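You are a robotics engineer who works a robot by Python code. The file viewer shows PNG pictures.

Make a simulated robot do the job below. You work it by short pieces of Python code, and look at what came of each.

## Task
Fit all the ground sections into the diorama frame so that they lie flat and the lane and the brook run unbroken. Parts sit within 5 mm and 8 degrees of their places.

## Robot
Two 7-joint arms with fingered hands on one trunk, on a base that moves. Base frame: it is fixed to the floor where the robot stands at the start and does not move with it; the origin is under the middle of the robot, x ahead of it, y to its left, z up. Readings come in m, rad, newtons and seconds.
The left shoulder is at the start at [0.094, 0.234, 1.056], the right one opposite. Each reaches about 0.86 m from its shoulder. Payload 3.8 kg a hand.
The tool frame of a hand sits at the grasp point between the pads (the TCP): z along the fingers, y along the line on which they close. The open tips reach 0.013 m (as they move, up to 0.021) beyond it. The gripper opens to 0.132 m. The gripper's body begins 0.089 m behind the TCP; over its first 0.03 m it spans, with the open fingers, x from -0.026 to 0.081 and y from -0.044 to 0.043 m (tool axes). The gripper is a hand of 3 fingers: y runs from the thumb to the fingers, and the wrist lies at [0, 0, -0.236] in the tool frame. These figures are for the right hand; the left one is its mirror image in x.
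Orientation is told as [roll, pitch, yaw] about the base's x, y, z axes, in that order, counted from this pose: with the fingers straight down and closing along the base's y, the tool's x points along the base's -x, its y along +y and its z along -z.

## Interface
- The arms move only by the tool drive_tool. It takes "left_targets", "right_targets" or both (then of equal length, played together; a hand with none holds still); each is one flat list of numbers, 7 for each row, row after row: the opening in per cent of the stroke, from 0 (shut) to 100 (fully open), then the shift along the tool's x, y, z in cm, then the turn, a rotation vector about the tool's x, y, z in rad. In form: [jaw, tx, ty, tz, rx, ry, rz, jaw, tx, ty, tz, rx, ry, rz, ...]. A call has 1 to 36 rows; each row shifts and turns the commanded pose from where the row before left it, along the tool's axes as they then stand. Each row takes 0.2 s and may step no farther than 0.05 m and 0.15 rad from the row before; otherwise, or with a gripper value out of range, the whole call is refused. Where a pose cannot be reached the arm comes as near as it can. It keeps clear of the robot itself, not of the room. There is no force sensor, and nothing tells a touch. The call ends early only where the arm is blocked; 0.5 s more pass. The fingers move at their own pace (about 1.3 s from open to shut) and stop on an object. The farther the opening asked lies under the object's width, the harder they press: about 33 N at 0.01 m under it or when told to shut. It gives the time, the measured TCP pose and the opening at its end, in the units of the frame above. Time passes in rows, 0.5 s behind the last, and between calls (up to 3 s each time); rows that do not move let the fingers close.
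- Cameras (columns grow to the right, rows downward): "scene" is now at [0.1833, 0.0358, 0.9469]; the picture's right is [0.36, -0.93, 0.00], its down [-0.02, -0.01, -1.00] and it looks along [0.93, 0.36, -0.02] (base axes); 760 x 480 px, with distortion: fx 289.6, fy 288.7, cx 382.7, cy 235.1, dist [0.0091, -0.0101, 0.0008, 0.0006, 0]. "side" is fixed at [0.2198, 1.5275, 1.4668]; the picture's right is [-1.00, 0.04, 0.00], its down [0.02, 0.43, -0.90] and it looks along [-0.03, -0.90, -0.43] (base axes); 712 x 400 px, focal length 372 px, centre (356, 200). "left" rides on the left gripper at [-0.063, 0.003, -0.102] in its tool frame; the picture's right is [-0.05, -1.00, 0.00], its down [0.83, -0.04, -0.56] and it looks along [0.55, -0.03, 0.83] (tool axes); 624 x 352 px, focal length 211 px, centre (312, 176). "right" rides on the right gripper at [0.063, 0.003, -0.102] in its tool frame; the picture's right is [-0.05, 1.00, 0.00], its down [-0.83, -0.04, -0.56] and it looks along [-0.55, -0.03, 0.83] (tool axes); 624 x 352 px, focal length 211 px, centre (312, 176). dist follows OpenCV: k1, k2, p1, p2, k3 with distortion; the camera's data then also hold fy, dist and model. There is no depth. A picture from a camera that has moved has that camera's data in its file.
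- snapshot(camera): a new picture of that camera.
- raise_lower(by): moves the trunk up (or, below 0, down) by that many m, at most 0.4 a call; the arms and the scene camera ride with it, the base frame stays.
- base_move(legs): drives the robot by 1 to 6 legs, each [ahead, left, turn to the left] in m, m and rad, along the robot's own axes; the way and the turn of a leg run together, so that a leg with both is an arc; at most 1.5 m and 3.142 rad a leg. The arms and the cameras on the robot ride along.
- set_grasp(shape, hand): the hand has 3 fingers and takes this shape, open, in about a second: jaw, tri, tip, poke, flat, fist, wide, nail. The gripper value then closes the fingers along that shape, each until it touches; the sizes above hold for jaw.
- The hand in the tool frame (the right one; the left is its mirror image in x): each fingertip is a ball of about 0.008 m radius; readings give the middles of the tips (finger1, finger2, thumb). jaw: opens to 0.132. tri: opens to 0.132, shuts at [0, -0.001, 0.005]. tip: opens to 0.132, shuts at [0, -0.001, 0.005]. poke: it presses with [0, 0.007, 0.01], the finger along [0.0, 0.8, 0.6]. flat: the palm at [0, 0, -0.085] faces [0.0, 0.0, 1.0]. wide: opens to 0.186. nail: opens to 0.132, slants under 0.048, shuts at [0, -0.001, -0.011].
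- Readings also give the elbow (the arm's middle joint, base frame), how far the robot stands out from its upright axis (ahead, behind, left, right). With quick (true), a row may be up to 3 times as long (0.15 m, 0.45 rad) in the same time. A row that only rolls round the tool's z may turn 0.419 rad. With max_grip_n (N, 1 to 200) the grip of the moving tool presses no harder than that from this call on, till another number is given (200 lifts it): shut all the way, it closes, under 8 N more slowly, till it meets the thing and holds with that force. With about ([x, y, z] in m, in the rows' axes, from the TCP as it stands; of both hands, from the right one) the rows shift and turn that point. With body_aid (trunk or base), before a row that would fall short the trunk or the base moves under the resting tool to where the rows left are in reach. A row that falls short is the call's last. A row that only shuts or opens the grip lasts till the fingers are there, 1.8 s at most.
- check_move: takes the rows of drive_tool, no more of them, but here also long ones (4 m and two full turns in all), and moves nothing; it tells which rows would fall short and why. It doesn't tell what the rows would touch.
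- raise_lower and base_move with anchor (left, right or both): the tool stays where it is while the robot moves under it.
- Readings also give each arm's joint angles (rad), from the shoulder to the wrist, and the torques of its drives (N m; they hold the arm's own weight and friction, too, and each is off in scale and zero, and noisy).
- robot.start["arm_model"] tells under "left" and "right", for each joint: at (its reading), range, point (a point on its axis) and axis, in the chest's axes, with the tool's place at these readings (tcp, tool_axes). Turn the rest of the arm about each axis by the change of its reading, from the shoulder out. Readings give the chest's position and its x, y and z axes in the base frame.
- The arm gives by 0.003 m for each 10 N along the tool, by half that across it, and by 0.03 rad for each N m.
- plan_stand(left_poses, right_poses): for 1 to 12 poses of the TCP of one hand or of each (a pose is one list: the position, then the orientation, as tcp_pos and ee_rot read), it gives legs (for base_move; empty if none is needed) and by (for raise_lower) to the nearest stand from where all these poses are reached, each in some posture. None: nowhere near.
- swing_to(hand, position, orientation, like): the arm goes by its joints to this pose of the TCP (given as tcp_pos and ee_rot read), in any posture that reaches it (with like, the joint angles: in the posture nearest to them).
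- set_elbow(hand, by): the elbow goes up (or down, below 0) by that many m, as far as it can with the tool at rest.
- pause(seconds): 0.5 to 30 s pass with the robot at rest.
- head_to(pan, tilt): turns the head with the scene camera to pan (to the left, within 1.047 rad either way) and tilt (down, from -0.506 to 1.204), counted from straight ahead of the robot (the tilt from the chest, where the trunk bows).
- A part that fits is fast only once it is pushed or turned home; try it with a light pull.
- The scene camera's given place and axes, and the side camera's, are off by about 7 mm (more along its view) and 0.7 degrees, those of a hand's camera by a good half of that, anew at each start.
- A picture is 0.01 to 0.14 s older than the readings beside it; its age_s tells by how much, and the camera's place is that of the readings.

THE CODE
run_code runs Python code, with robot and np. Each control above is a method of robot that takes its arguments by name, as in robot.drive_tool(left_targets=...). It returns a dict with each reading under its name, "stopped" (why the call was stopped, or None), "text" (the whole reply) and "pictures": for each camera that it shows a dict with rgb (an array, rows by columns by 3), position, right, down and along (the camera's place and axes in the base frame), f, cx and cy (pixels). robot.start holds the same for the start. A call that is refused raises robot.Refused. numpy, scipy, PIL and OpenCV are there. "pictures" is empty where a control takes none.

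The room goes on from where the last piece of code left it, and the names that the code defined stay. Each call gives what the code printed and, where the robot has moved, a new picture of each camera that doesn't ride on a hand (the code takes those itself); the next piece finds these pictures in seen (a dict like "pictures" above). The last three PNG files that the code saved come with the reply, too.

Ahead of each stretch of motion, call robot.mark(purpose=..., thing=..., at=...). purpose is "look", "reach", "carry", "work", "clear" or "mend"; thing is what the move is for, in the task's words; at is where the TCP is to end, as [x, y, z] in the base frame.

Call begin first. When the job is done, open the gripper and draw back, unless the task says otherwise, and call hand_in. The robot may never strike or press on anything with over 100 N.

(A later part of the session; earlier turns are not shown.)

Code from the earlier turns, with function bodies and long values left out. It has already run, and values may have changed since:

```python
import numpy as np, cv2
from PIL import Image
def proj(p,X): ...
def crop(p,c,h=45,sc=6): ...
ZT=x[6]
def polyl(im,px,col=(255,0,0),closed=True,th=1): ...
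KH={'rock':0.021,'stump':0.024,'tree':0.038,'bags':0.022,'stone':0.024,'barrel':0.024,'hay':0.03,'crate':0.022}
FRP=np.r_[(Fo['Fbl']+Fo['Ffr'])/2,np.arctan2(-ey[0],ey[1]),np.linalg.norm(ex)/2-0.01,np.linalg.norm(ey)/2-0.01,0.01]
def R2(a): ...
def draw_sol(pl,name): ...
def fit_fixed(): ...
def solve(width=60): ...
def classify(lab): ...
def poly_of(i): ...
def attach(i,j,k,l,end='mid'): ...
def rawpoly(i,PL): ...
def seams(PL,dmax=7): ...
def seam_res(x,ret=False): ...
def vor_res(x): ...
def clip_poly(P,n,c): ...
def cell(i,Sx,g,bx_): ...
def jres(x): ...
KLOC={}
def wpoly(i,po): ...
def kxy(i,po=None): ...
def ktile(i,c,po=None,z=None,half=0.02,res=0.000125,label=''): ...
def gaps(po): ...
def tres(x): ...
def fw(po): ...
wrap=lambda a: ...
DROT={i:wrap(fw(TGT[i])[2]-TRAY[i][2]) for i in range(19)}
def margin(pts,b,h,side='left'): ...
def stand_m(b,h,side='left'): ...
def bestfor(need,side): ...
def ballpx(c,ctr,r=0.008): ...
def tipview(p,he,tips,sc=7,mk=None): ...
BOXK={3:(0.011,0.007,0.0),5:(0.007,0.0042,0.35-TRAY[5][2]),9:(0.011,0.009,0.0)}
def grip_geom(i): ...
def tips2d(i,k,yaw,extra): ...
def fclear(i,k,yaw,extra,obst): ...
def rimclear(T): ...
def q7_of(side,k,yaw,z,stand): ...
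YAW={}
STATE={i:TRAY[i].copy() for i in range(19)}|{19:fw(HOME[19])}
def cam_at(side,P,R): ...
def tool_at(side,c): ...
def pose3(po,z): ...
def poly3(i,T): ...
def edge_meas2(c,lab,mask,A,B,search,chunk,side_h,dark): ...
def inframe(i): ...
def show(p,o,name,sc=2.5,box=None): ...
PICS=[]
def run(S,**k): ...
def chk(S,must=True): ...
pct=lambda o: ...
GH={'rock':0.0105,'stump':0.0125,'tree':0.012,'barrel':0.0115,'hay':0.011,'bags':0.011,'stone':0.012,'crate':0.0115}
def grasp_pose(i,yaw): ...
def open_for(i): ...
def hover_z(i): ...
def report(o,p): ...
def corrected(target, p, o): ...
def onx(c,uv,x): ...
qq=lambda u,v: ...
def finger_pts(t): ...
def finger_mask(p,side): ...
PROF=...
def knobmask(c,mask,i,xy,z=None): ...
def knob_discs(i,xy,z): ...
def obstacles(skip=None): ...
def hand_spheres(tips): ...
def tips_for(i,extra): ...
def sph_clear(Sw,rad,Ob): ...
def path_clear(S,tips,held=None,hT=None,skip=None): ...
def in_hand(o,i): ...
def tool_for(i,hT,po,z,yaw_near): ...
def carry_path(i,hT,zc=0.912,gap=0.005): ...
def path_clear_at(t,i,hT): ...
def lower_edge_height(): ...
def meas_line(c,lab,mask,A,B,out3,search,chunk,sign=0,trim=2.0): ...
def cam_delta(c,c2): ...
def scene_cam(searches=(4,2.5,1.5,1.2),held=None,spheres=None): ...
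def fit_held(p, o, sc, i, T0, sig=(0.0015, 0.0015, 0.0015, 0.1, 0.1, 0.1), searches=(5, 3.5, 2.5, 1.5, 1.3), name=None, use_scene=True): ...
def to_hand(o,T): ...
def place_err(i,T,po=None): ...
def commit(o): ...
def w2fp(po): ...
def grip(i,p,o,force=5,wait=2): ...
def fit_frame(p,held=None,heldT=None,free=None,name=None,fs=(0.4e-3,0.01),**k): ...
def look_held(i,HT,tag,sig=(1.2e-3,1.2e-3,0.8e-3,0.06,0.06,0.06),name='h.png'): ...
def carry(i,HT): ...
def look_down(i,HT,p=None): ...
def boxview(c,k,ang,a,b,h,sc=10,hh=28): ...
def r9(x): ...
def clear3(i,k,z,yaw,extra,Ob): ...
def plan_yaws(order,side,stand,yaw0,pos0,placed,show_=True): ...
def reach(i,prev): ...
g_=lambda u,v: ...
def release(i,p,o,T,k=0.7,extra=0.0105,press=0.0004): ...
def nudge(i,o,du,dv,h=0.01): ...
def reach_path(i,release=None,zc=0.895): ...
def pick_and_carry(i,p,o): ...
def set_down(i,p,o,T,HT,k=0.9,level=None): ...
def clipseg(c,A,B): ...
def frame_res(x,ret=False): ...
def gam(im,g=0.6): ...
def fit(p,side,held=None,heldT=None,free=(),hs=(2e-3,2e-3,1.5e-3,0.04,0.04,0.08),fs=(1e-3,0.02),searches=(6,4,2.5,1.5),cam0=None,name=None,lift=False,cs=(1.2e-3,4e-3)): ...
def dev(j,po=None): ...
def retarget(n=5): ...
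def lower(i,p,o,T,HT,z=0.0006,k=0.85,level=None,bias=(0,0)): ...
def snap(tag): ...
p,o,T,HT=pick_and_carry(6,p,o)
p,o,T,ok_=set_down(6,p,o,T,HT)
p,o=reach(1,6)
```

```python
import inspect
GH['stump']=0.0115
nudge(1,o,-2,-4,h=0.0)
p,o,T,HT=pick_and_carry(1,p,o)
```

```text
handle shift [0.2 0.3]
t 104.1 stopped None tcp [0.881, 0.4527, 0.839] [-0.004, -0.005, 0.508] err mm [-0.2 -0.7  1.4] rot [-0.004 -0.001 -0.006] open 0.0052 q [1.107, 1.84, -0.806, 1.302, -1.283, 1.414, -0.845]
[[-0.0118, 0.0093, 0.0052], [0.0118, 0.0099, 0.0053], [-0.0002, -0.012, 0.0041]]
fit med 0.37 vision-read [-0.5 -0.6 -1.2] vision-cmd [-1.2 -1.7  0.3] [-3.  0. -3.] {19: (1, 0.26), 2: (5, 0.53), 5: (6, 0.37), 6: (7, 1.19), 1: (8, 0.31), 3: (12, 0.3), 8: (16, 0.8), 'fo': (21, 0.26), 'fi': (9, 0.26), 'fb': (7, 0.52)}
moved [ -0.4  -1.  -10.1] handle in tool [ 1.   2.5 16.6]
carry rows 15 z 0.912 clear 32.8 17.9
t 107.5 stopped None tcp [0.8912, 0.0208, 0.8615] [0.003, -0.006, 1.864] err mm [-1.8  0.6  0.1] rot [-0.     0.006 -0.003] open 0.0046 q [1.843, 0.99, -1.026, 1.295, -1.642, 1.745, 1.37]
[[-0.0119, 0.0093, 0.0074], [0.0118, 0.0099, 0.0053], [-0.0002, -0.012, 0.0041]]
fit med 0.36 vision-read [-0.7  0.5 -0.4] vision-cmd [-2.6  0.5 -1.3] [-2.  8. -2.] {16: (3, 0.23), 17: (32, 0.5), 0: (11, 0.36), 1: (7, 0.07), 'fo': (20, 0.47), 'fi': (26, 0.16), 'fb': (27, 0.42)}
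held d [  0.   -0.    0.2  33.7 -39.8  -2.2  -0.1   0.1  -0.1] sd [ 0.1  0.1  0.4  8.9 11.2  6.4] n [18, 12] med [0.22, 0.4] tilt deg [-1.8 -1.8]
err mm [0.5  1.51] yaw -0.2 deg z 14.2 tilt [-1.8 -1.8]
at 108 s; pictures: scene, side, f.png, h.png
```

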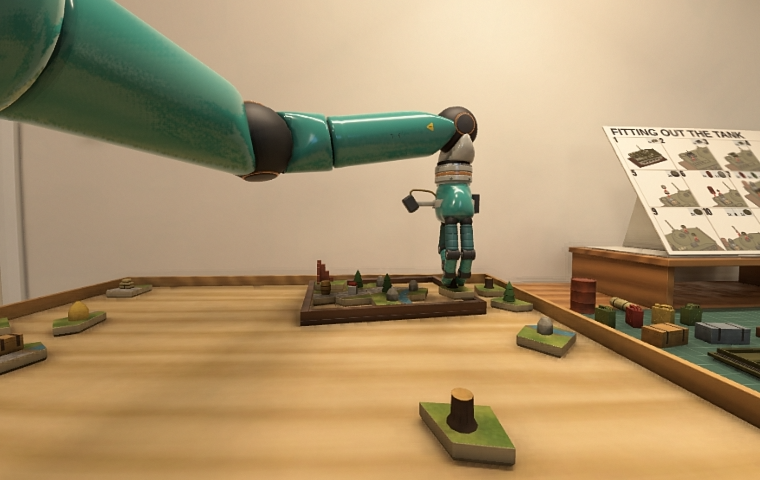

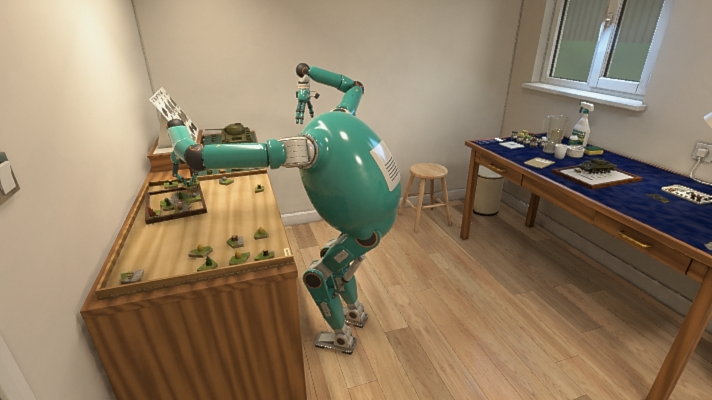

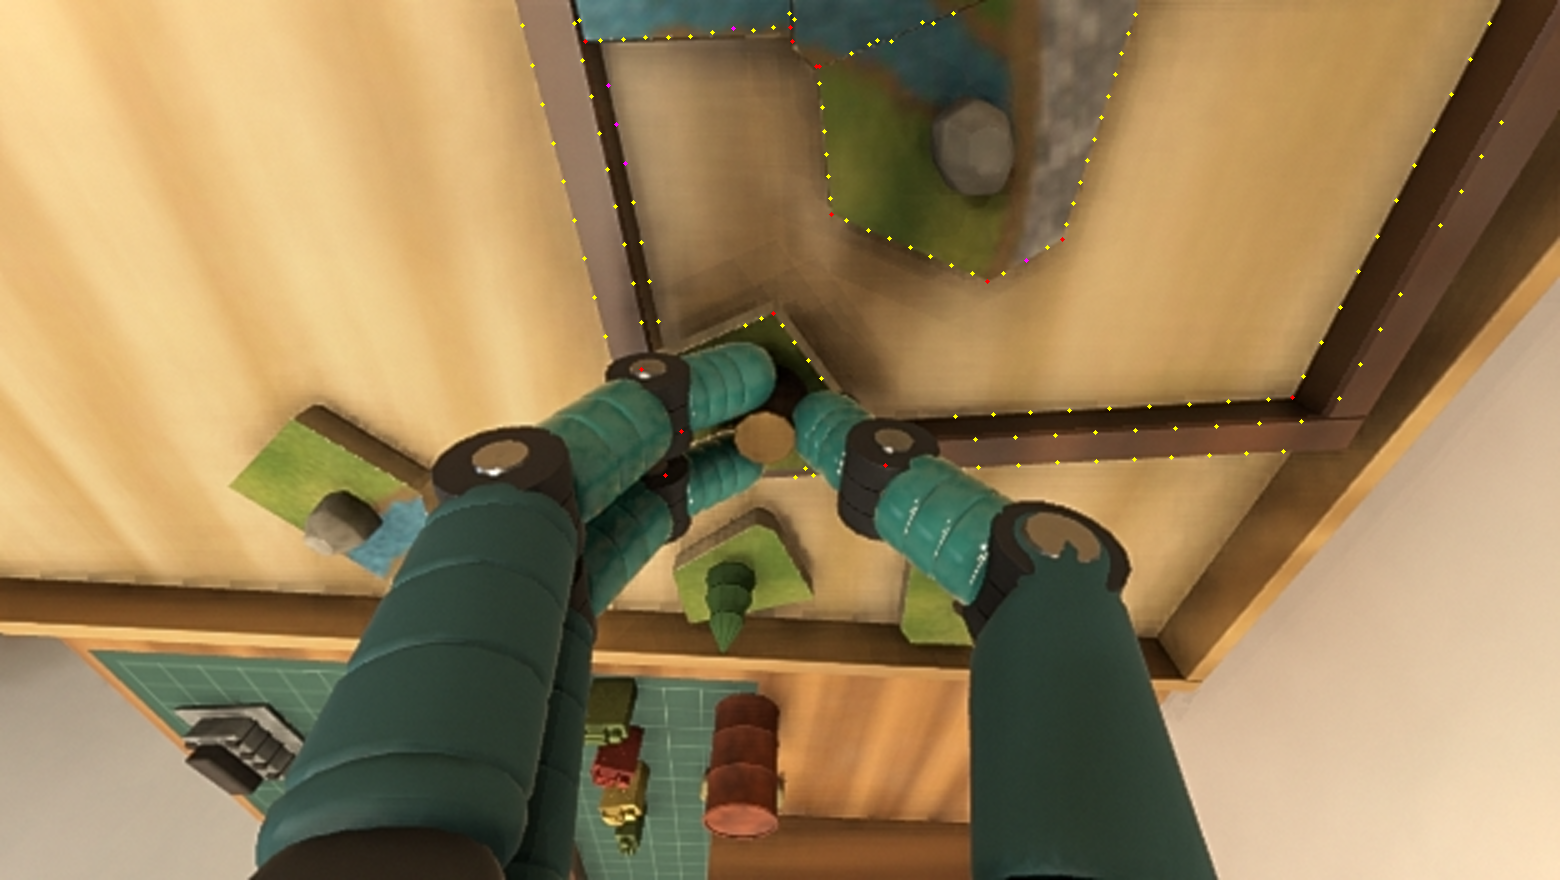

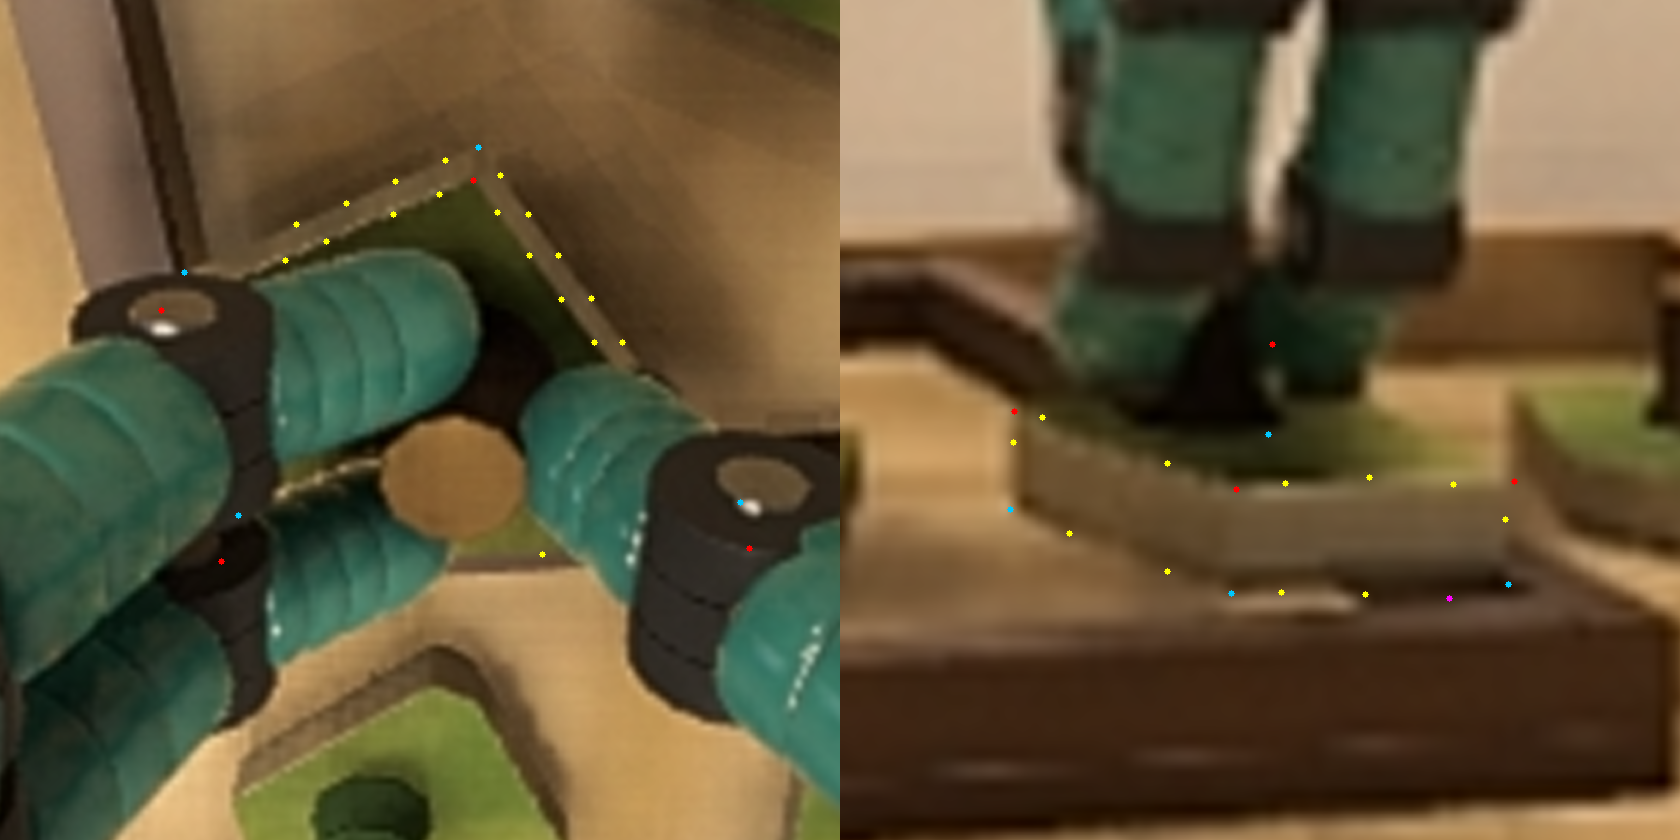

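```python
p,o,T,ok_=set_down(1,p,o,T,HT)
```

```text
tightest seams [((7, 17), [-0.1, 0.2]), ((2, 11), [-0.1, 0.3]), ((11, -1), [0.0, 0.3]), ((10, -2), [0.0, 0.0]), ((3, -4), [0.1, 0.0])]
t 108.7 stopped None tcp [0.8946, 0.021, 0.8476] [0.037, 0.013, 1.873] err mm [0.7 1.4 0.2] rot [0.004 0.001 0.002] open 0.0046 q [1.815, 0.986, -1.018, 1.269, -1.627, 1.719, 1.349]
[[-0.0117, 0.009, 0.0047], [0.0118, 0.0099, 0.0053], [-0.0002, -0.012, 0.0041]]
fit med 0.43 vision-read [-1.9  0.3  0.3] vision-cmd [-1.9  0.8  0.4] [2. 3. 0.] {16: (5, 0.55), 17: (34, 0.48), 0: (11, 1.53), 1: (8, 0.31), 'fo': (22, 0.4), 'fi': (25, 0.19), 'fb': (27, 0.25)}
in hand [ 0.   0.  -0.  -0.4  1.8  3.8] err mm [0.96 0.08] yaw -0.1 deg z 2.2 tilt [-0.3 -0.1] others {16: [0.2, -0.0, 3.9]}
CHECK THE SEAT
at 109 s; pictures: scene, side, f.png
```

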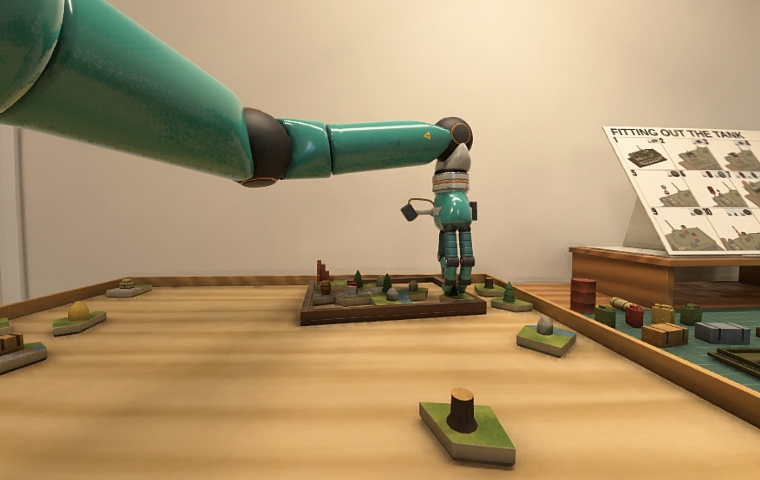

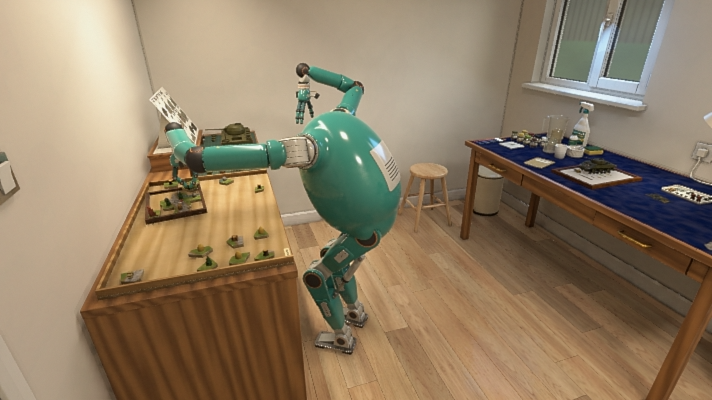

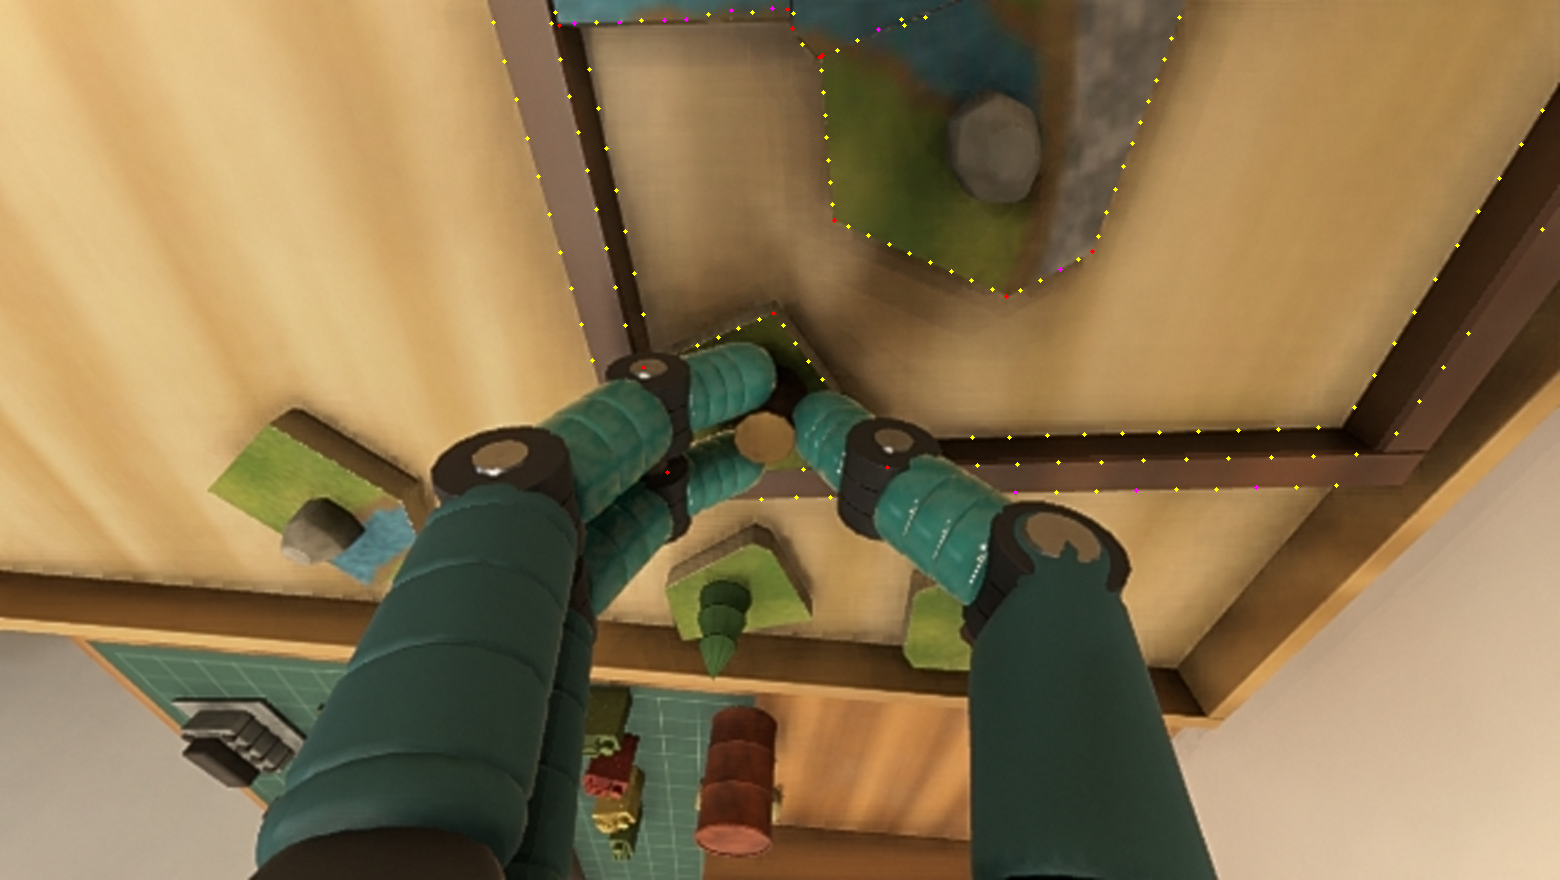

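```python
p,o=release(1,p,o,T,k=1.1); print(dev(1))
```

```text
t 110.0 stopped None tcp [0.8937, 0.0196, 0.8462] [0.037, 0.013, 1.873] err mm [0.7 0.5 0.8] rot [0.004 0.001 0.002] open 0.0155 q [1.813, 0.984, -1.018, 1.272, -1.628, 1.714, 1.353]
[[-0.0112, 0.0171, 0.0063], [0.0121, 0.0165, 0.006], [0.0002, -0.017, 0.0038]]
fit med 0.35 vision-read [-2.   1.1 -0.5] vision-cmd [-1.7  0.1  0.4] [1. 3. 1.] {16: (4, 0.53), 17: (34, 0.46), 0: (8, 0.74), 1: (7, 0.19), 'fo': (22, 0.49), 'fi': (24, 0.27), 'fb': (25, 0.18)}
rest err mm [-0.2  -0.44] yaw -0.2 deg z 0.0 tilt [0. 0.]
tightest seams [((2, 11), [-0.1, 0.3]), ((7, 17), [0.0, 0.4]), ((11, -1), [0.0, 0.3]), ((3, -4), [0.1, 0.1]), ((10, -2), [0.1, 0.1])]
[0.1, -0.7, -0.2]
at 110 s; pictures: scene, side, r.png
```

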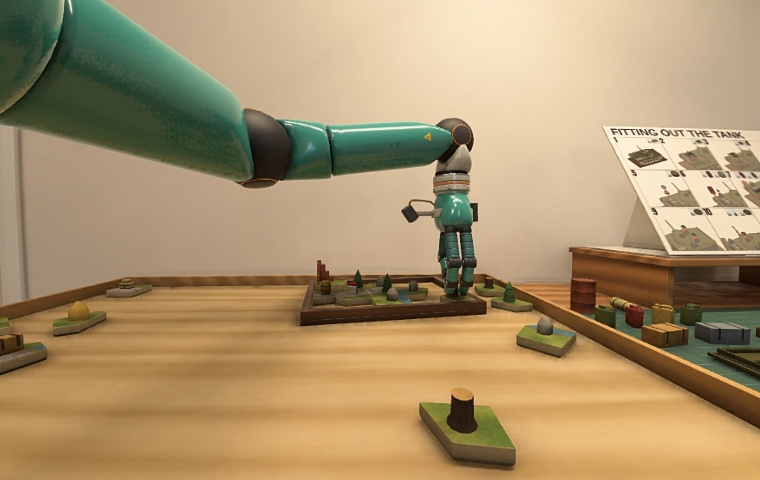

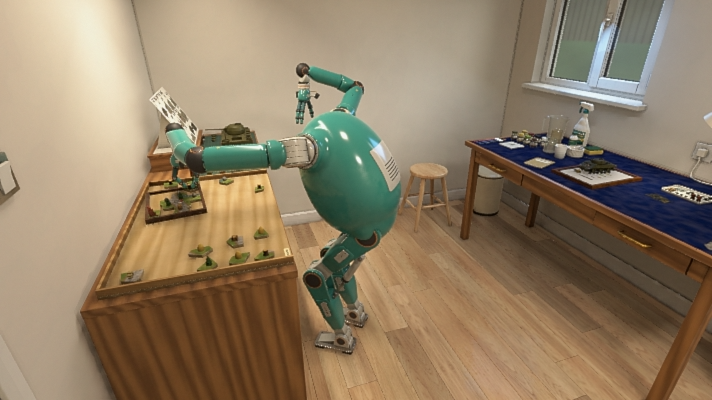

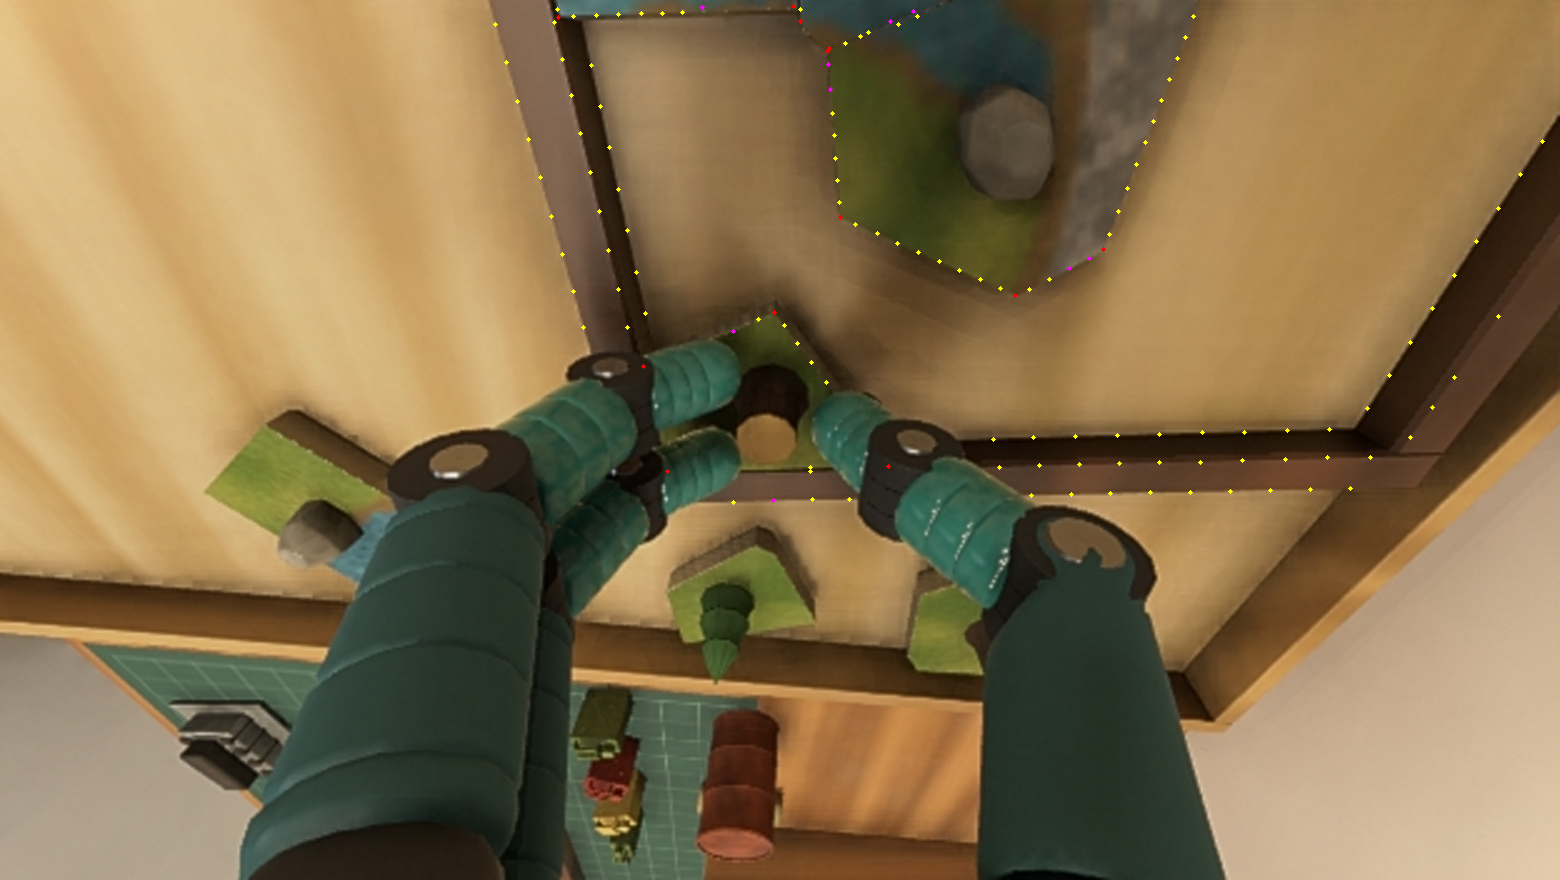

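```python
i=3
p,o=reach(3,1)
```

```text
reach rows 18 z 0.895 clear 9.3
t 114.0 stopped None tcp [0.8372, 0.6359, 0.8605] [0.004, -0.003, 1.928] err mm [ 0.7  0.3 -1.2] rot [ 0.001  0.005 -0.002] open 0.0305 q [1.127, 1.89, -1.094, 0.752, -1.025, 1.464, -0.056]
fit med 0.54 vision-read [-0.9 -1.1 -0.2] vision-cmd [-0.9 -0.9 -0.9] [-3.  4.  0.] {3: (19, 0.28), 7: (14, 0.75), 8: (11, 0.73), 9: (5, 0.58), 'fo': (5, 0.88), 'fi': (3, 0.14)}
section off by [ 0.1 -0.1  6. ]
at 114 s; pictures: scene, side, f.png, k.png
```

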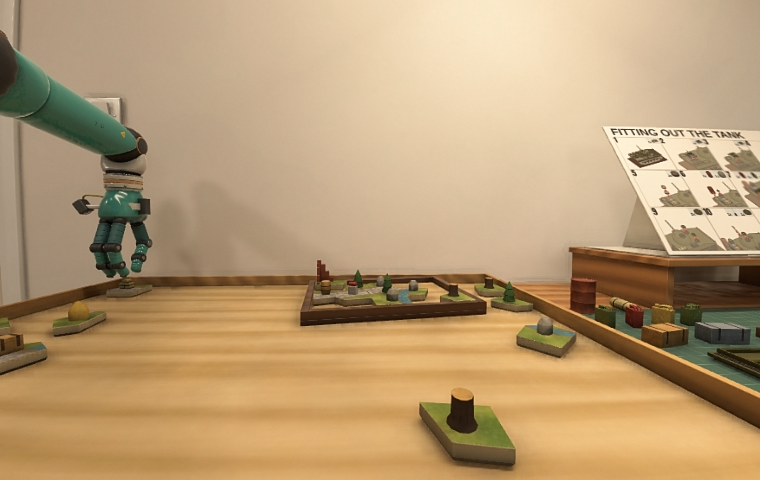

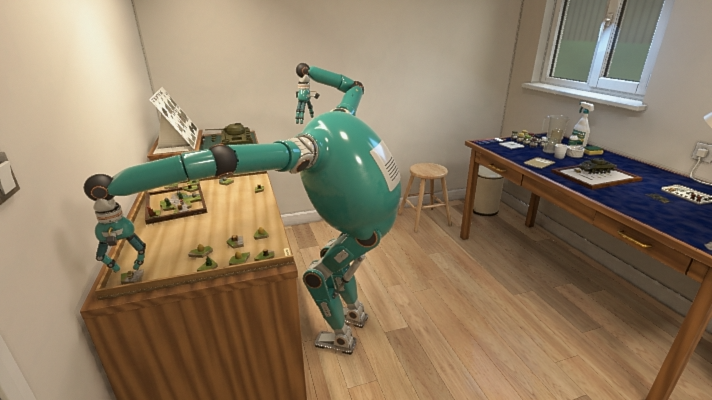

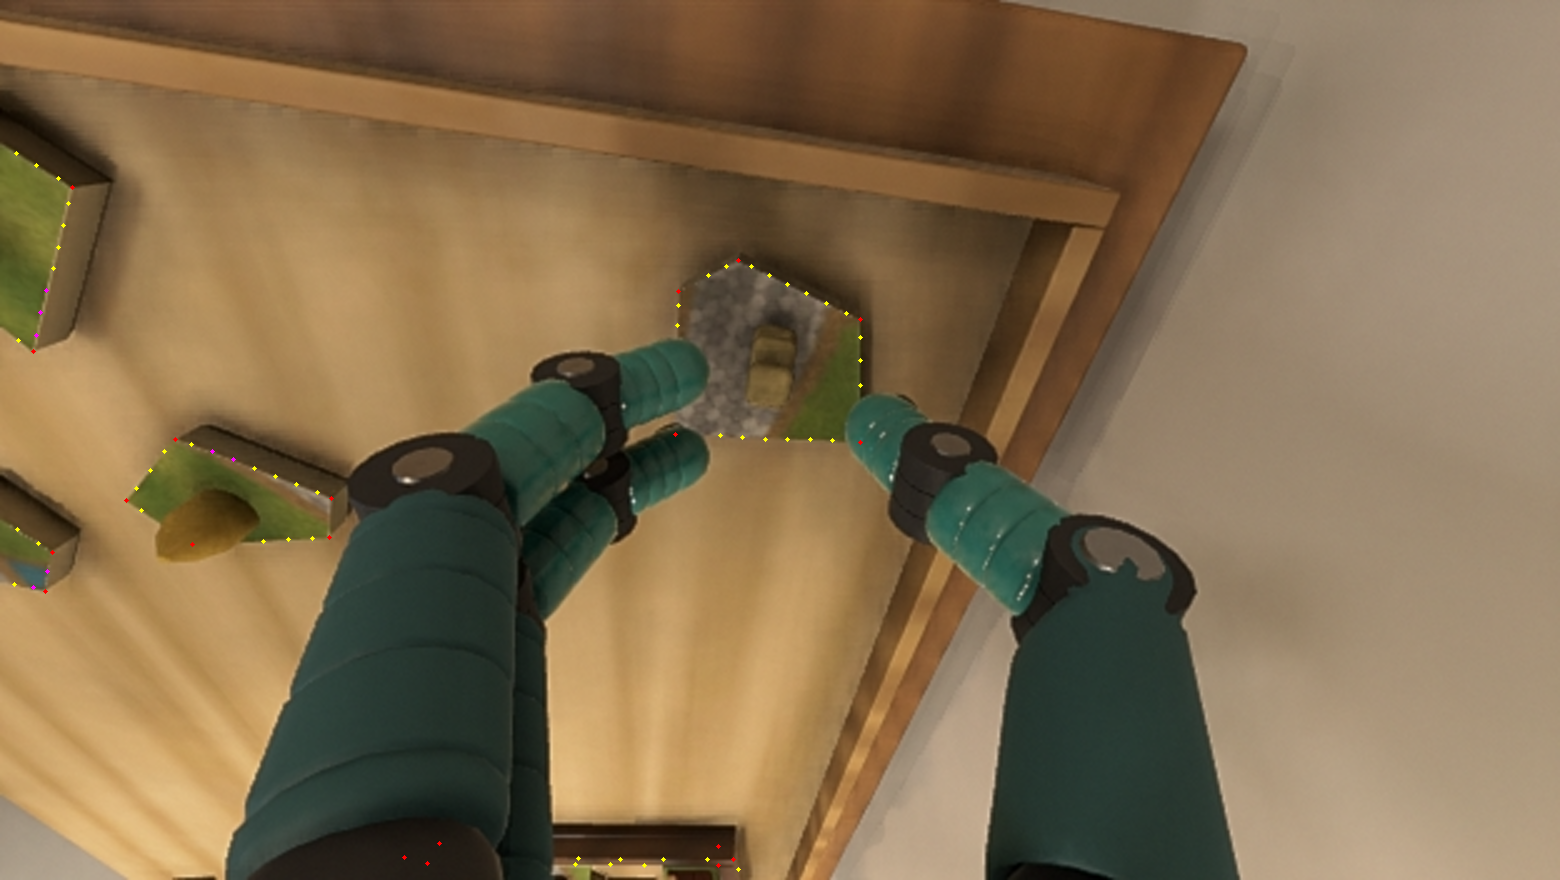

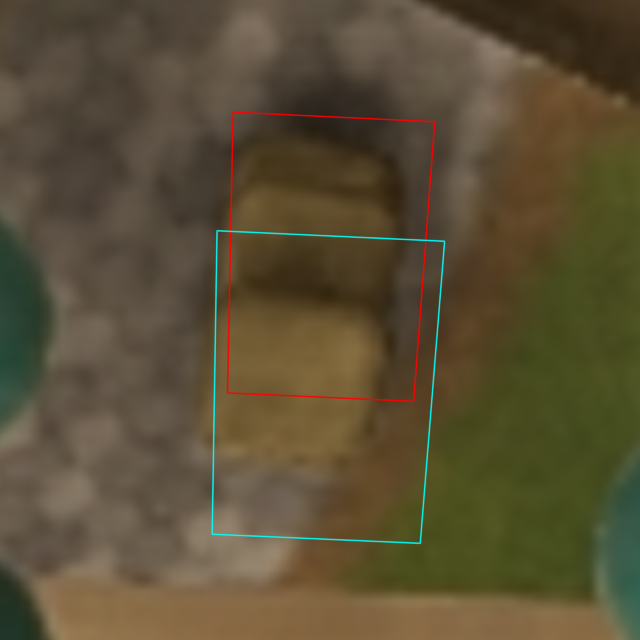

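```python
sc=scene_cam(); k=kxy(3,STATE[3]); ctr=np.round(proj(sc,np.r_[k,ZT+0.01])[0]); im=crop(sc,ctr,20,16).copy(); f=lambda X:(proj(sc,X)-ctr+20)*16
a,b,an=BOXK[3]; B=k+np.array([[b,a],[-b,a],[-b,-a],[b,-a]])@R2(an+STATE[3][2]).T
for z in(0,0.011,0.02): polyl(im,f(np.c_[B,np.full(4,ZT+z)]),(255,0,0) if z==0 else (0,255,255))
# older view from the pick of section 1
ims=[im]
for pp in PICS:
    if pp['tag'] in('pick6','pick5','pick4','pick1','pick2','pick0','pick16','pick17') and 'fit' in pp:
        c=pp['fit']['cam']|{'rgb':pp['rgb']}; uv=proj(c,np.r_[k,ZT+0.01])[0]
        if 30<uv[0]<594 and 30<uv[1]<322 and (np.r_[k,ZT]-c['position'])@c['along']>0:
            print(pp['tag'],uv); ct=np.round(uv); im2=crop(c,ct,32,10).copy(); f2=lambda X:(proj(c,X)-ct+32)*10
            for z in(0,0.02): polyl(im2,f2(np.c_[B,np.full(4,ZT+z)]),(255,0,0) if z==0 else (0,255,255))
            ims.append(im2)
Image.fromarray(np.hstack(ims[:3])).save('z.png')
```

```text
pick0 [ 78.38784057 269.47305922]
at 114 s; pictures: z.png
```

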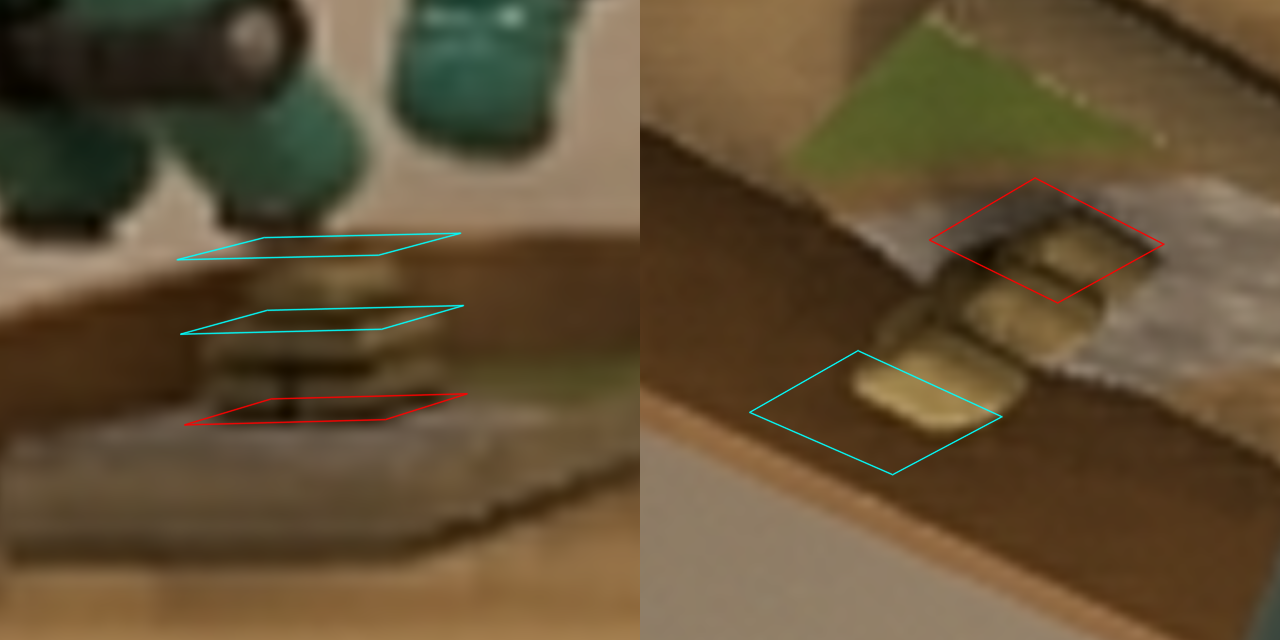

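```python
KL3=KLOC[3].copy()
nudge(3,o,-19,-6,h=0.01)
BOXK[3]=(0.0105,0.0058,-0.07)
c=o['cam']|{'rgb':p['rgb']}; k=kxy(3,STATE[3]); ctr=np.round(proj(c,np.r_[k,ZT+0.01])[0]); im=crop(c,ctr,25,16).copy(); f=lambda X:(proj(c,X)-ctr+25)*16
a,b,an=BOXK[3]
for z,aa,col in((0.003,a,(255,0,0)),(0.011,a,(0,255,0)),(0.0172,0.0056,(0,255,255))):
    B=k+np.array([[b,aa],[-b,aa],[-b,-aa],[b,-aa]])@R2(an+STATE[3][2]).T; polyl(im,f(np.c_[B,np.full(4,ZT+z)]),col)
Image.fromarray(im).save('z.png'); print(YAW[3],DROT[3],STATE[3],FRP[2]+BOXK[3][2]+np.pi/2)
```

```text
handle shift [-1.4 -0.1]
1.9884575224840002 0.0584901725938054 [0.83376972 0.62967964 0.36564306] 1.9184575224840001
at 114 s; pictures: z.png
```

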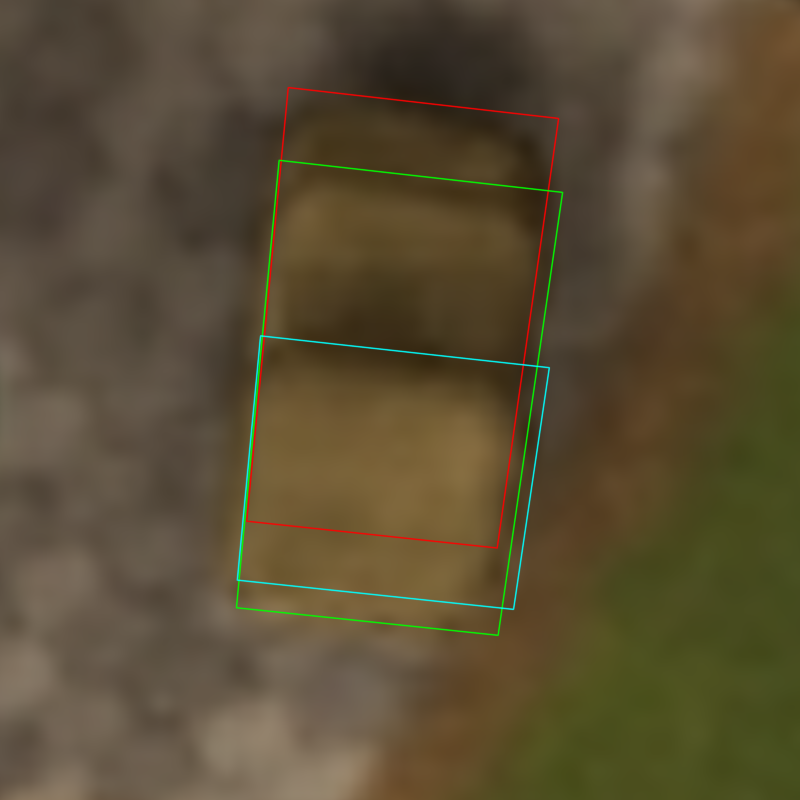

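```python
nudge(3,o,-9,11,h=0.01)
BOXK[3]=(0.0102,0.0058,-0.07); YAW[3]=FRP[2]+BOXK[3][2]+np.pi/2; GH['bags']=0.0095; KH['bags']=0.018; PROF['bags']=([0,11,18],[11.5,11.5,7.5])
p,o,T,HT=pick_and_carry(3,p,o)
```

```text
handle shift [-0.2 -1. ]
t 116.7 stopped None tcp [0.8327, 0.6354, 0.8367] [-0.001, -0.004, 1.856] err mm [-1.2  0.7  0.5] rot [ 0.002  0.004 -0.003] open 0.0078 q [1.061, 1.902, -1.138, 0.82, -0.944, 1.365, -0.117]
[[-0.0123, 0.0099, 0.0055], [0.0124, 0.0117, 0.0048], [0.0001, -0.0143, 0.0038]]
fit med 0.38 vision-read [-1.3 -0.5 -0.6] vision-cmd [-2.3 -0.8 -1. ] [2. 5. 6.] {3: (16, 0.28), 7: (16, 0.64), 9: (3, 0.73)}
moved [-0.7  0.3 15.3] handle in tool [ 0.1 -1.1 13.9]
carry rows 19 z 0.912 clear 26.4 12.6
t 121.0 stopped None tcp [0.9632, 0.0574, 0.8579] [0.0, 0.0, 1.902] err mm [ 0.1  0.8 -0.8] rot [-0.005 -0.002  0.001] open 0.0077 q [1.861, 0.908, -0.979, 0.906, -1.752, 1.74, 1.089]
[[-0.0123, 0.0099, 0.0055], [0.0124, 0.0117, 0.0048], [0.0001, -0.0143, 0.0038]]
fit med 0.37 vision-read [-2.2 -0.2  0.3] vision-cmd [-2.2  0.3 -0.3] [-5. -3.  1.] {4: (10, 0.15), 16: (15, 0.24), 17: (37, 0.8), 0: (13, 0.5), 1: (14, 0.28), 3: (16, 0.59), 'fo': (27, 0.25), 'fi': (25, 0.19), 'fb': (19, 0.39)}
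held d [  0.1   0.2   0.4 -11.    9.    0.6  -0.1   0.2  -0.2] sd [ 0.1  0.1  0.3  6.2 12.6  6.7] n [25, 5] med [0.54, 0.33] tilt deg [0.4 0.9]
err mm [0.19 0.8 ] yaw 0.1 deg z 15.7 tilt [0.4 0.9]
at 121 s; pictures: scene, side, f.png, h.png
```

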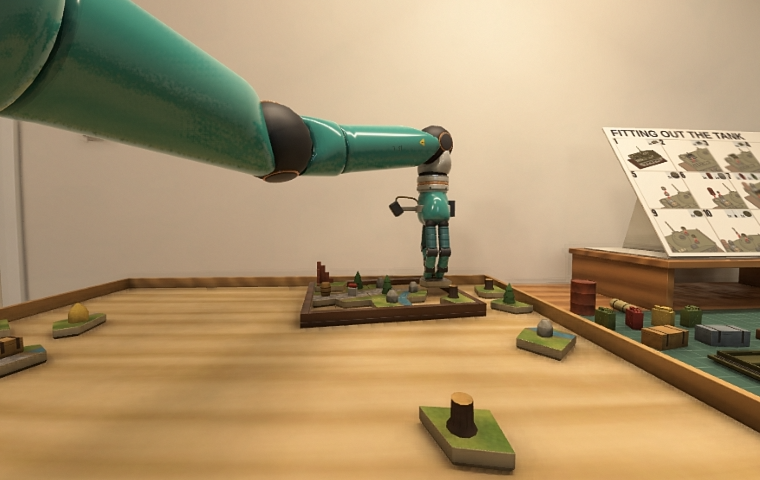

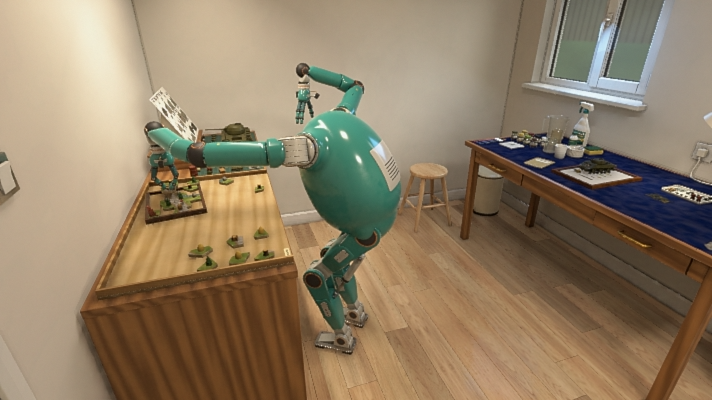

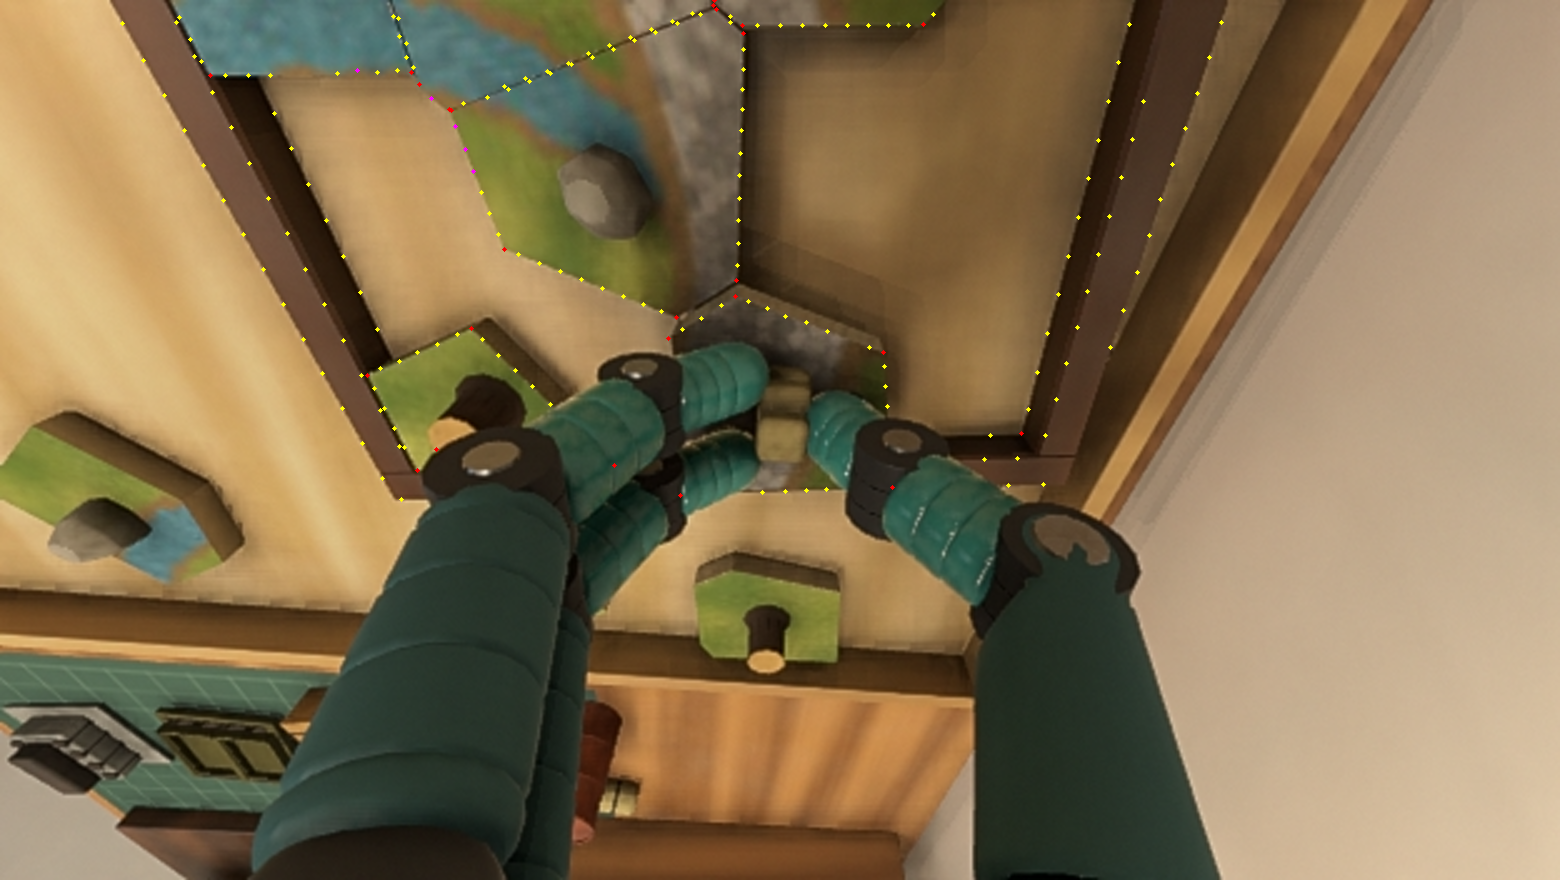

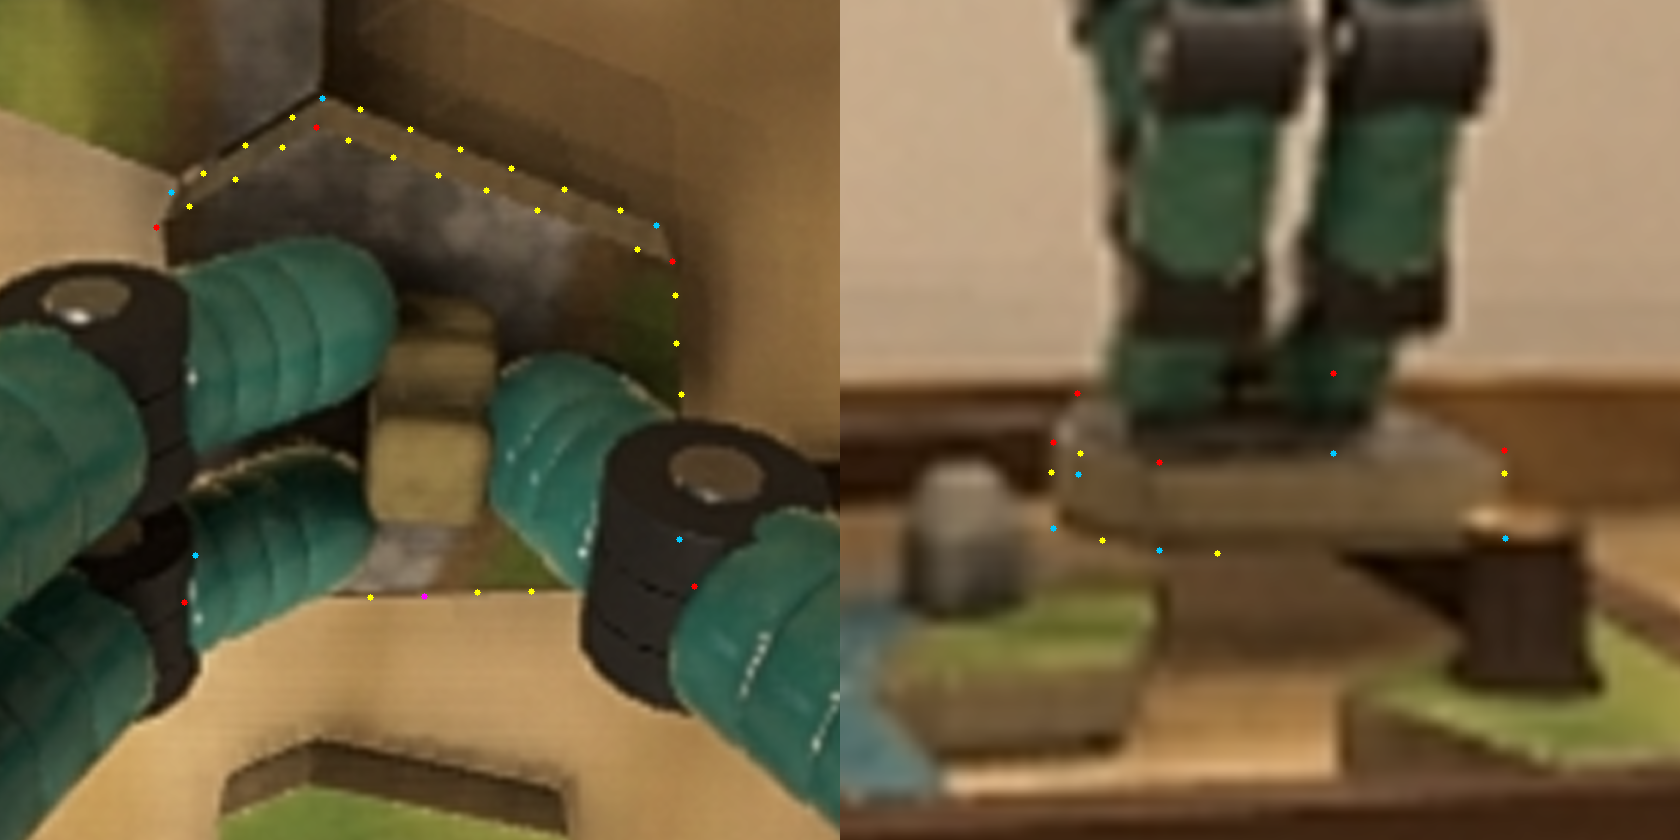

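```python
p,o,T,ok_=set_down(3,p,o,T,HT); print(dev(3))
```

```text
tightest seams [((7, 17), [-0.1, 0.3]), ((2, 11), [-0.1, 0.3]), ((10, -2), [-0.0, 0.1]), ((7, -4), [-0.0, 0.1]), ((11, -1), [0.0, 0.3])]
t 122.3 stopped None tcp [0.9626, 0.0564, 0.8441] [0.0, 0.0, 1.902] err mm [-0.5  0.5  0.5] rot [-0.005 -0.002  0.001] open 0.0077 q [1.84, 0.901, -0.983, 0.906, -1.756, 1.716, 1.091]
[[-0.0123, 0.0099, 0.0055], [0.0124, 0.0117, 0.0048], [0.0001, -0.0143, 0.0038]]
fit med 0.32 vision-read [-1.6 -0.1 -0. ] vision-cmd [-2.  -0.4  0.1] [-6. -3.  2.] {16: (14, 0.21), 17: (41, 0.79), 0: (14, 0.79), 1: (12, 0.41), 3: (16, 0.22), 'fo': (29, 0.25), 'fi': (27, 0.31), 'fb': (22, 0.21)}
in hand [-0.1 -0.   0.1 -0.9 -7.9  2.8] err mm [-0.05 -0.47] yaw -0.1 deg z 1.0 tilt [0.6 0.6] others {0: [-0.3, -0.0, 8.3]}
t 123.8 stopped None tcp [0.9642, 0.0563, 0.8431] [0.0, -0.009, 1.903] err mm [1.2 0.1 0.8] rot [0.004 0.001 0.002] open 0.0212 q [1.841, 0.895, -0.988, 0.902, -1.759, 1.719, 1.089]
[[-0.0123, 0.0161, 0.0053], [0.0115, 0.0166, 0.0045], [-0.0001, -0.02, 0.0044]]
fit med 0.36 vision-read [-2.9  0.3 -0.6] vision-cmd [-2.2 -0.2  0.4] [ 2. -1.  1.] {4: (8, 0.44), 16: (16, 0.19), 17: (40, 0.72), 0: (15, 0.52), 1: (12, 0.36), 3: (14, 0.19), 'fo': (31, 0.19), 'fi': (30, 0.4), 'fb': (21, 0.16)}
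rest err mm [ 0.08 -0.22] yaw 0.0 deg z 0.0 tilt [0. 0.]
tightest seams [((7, 17), [-0.1, 0.3]), ((2, 11), [-0.1, 0.3]), ((10, -2), [-0.0, 0.0]), ((7, -4), [0.0, 0.1]), ((11, -1), [0.0, 0.3])]
[0.2, -0.6, -0.0]
at 124 s; pictures: scene, side, f.png, r.png
```

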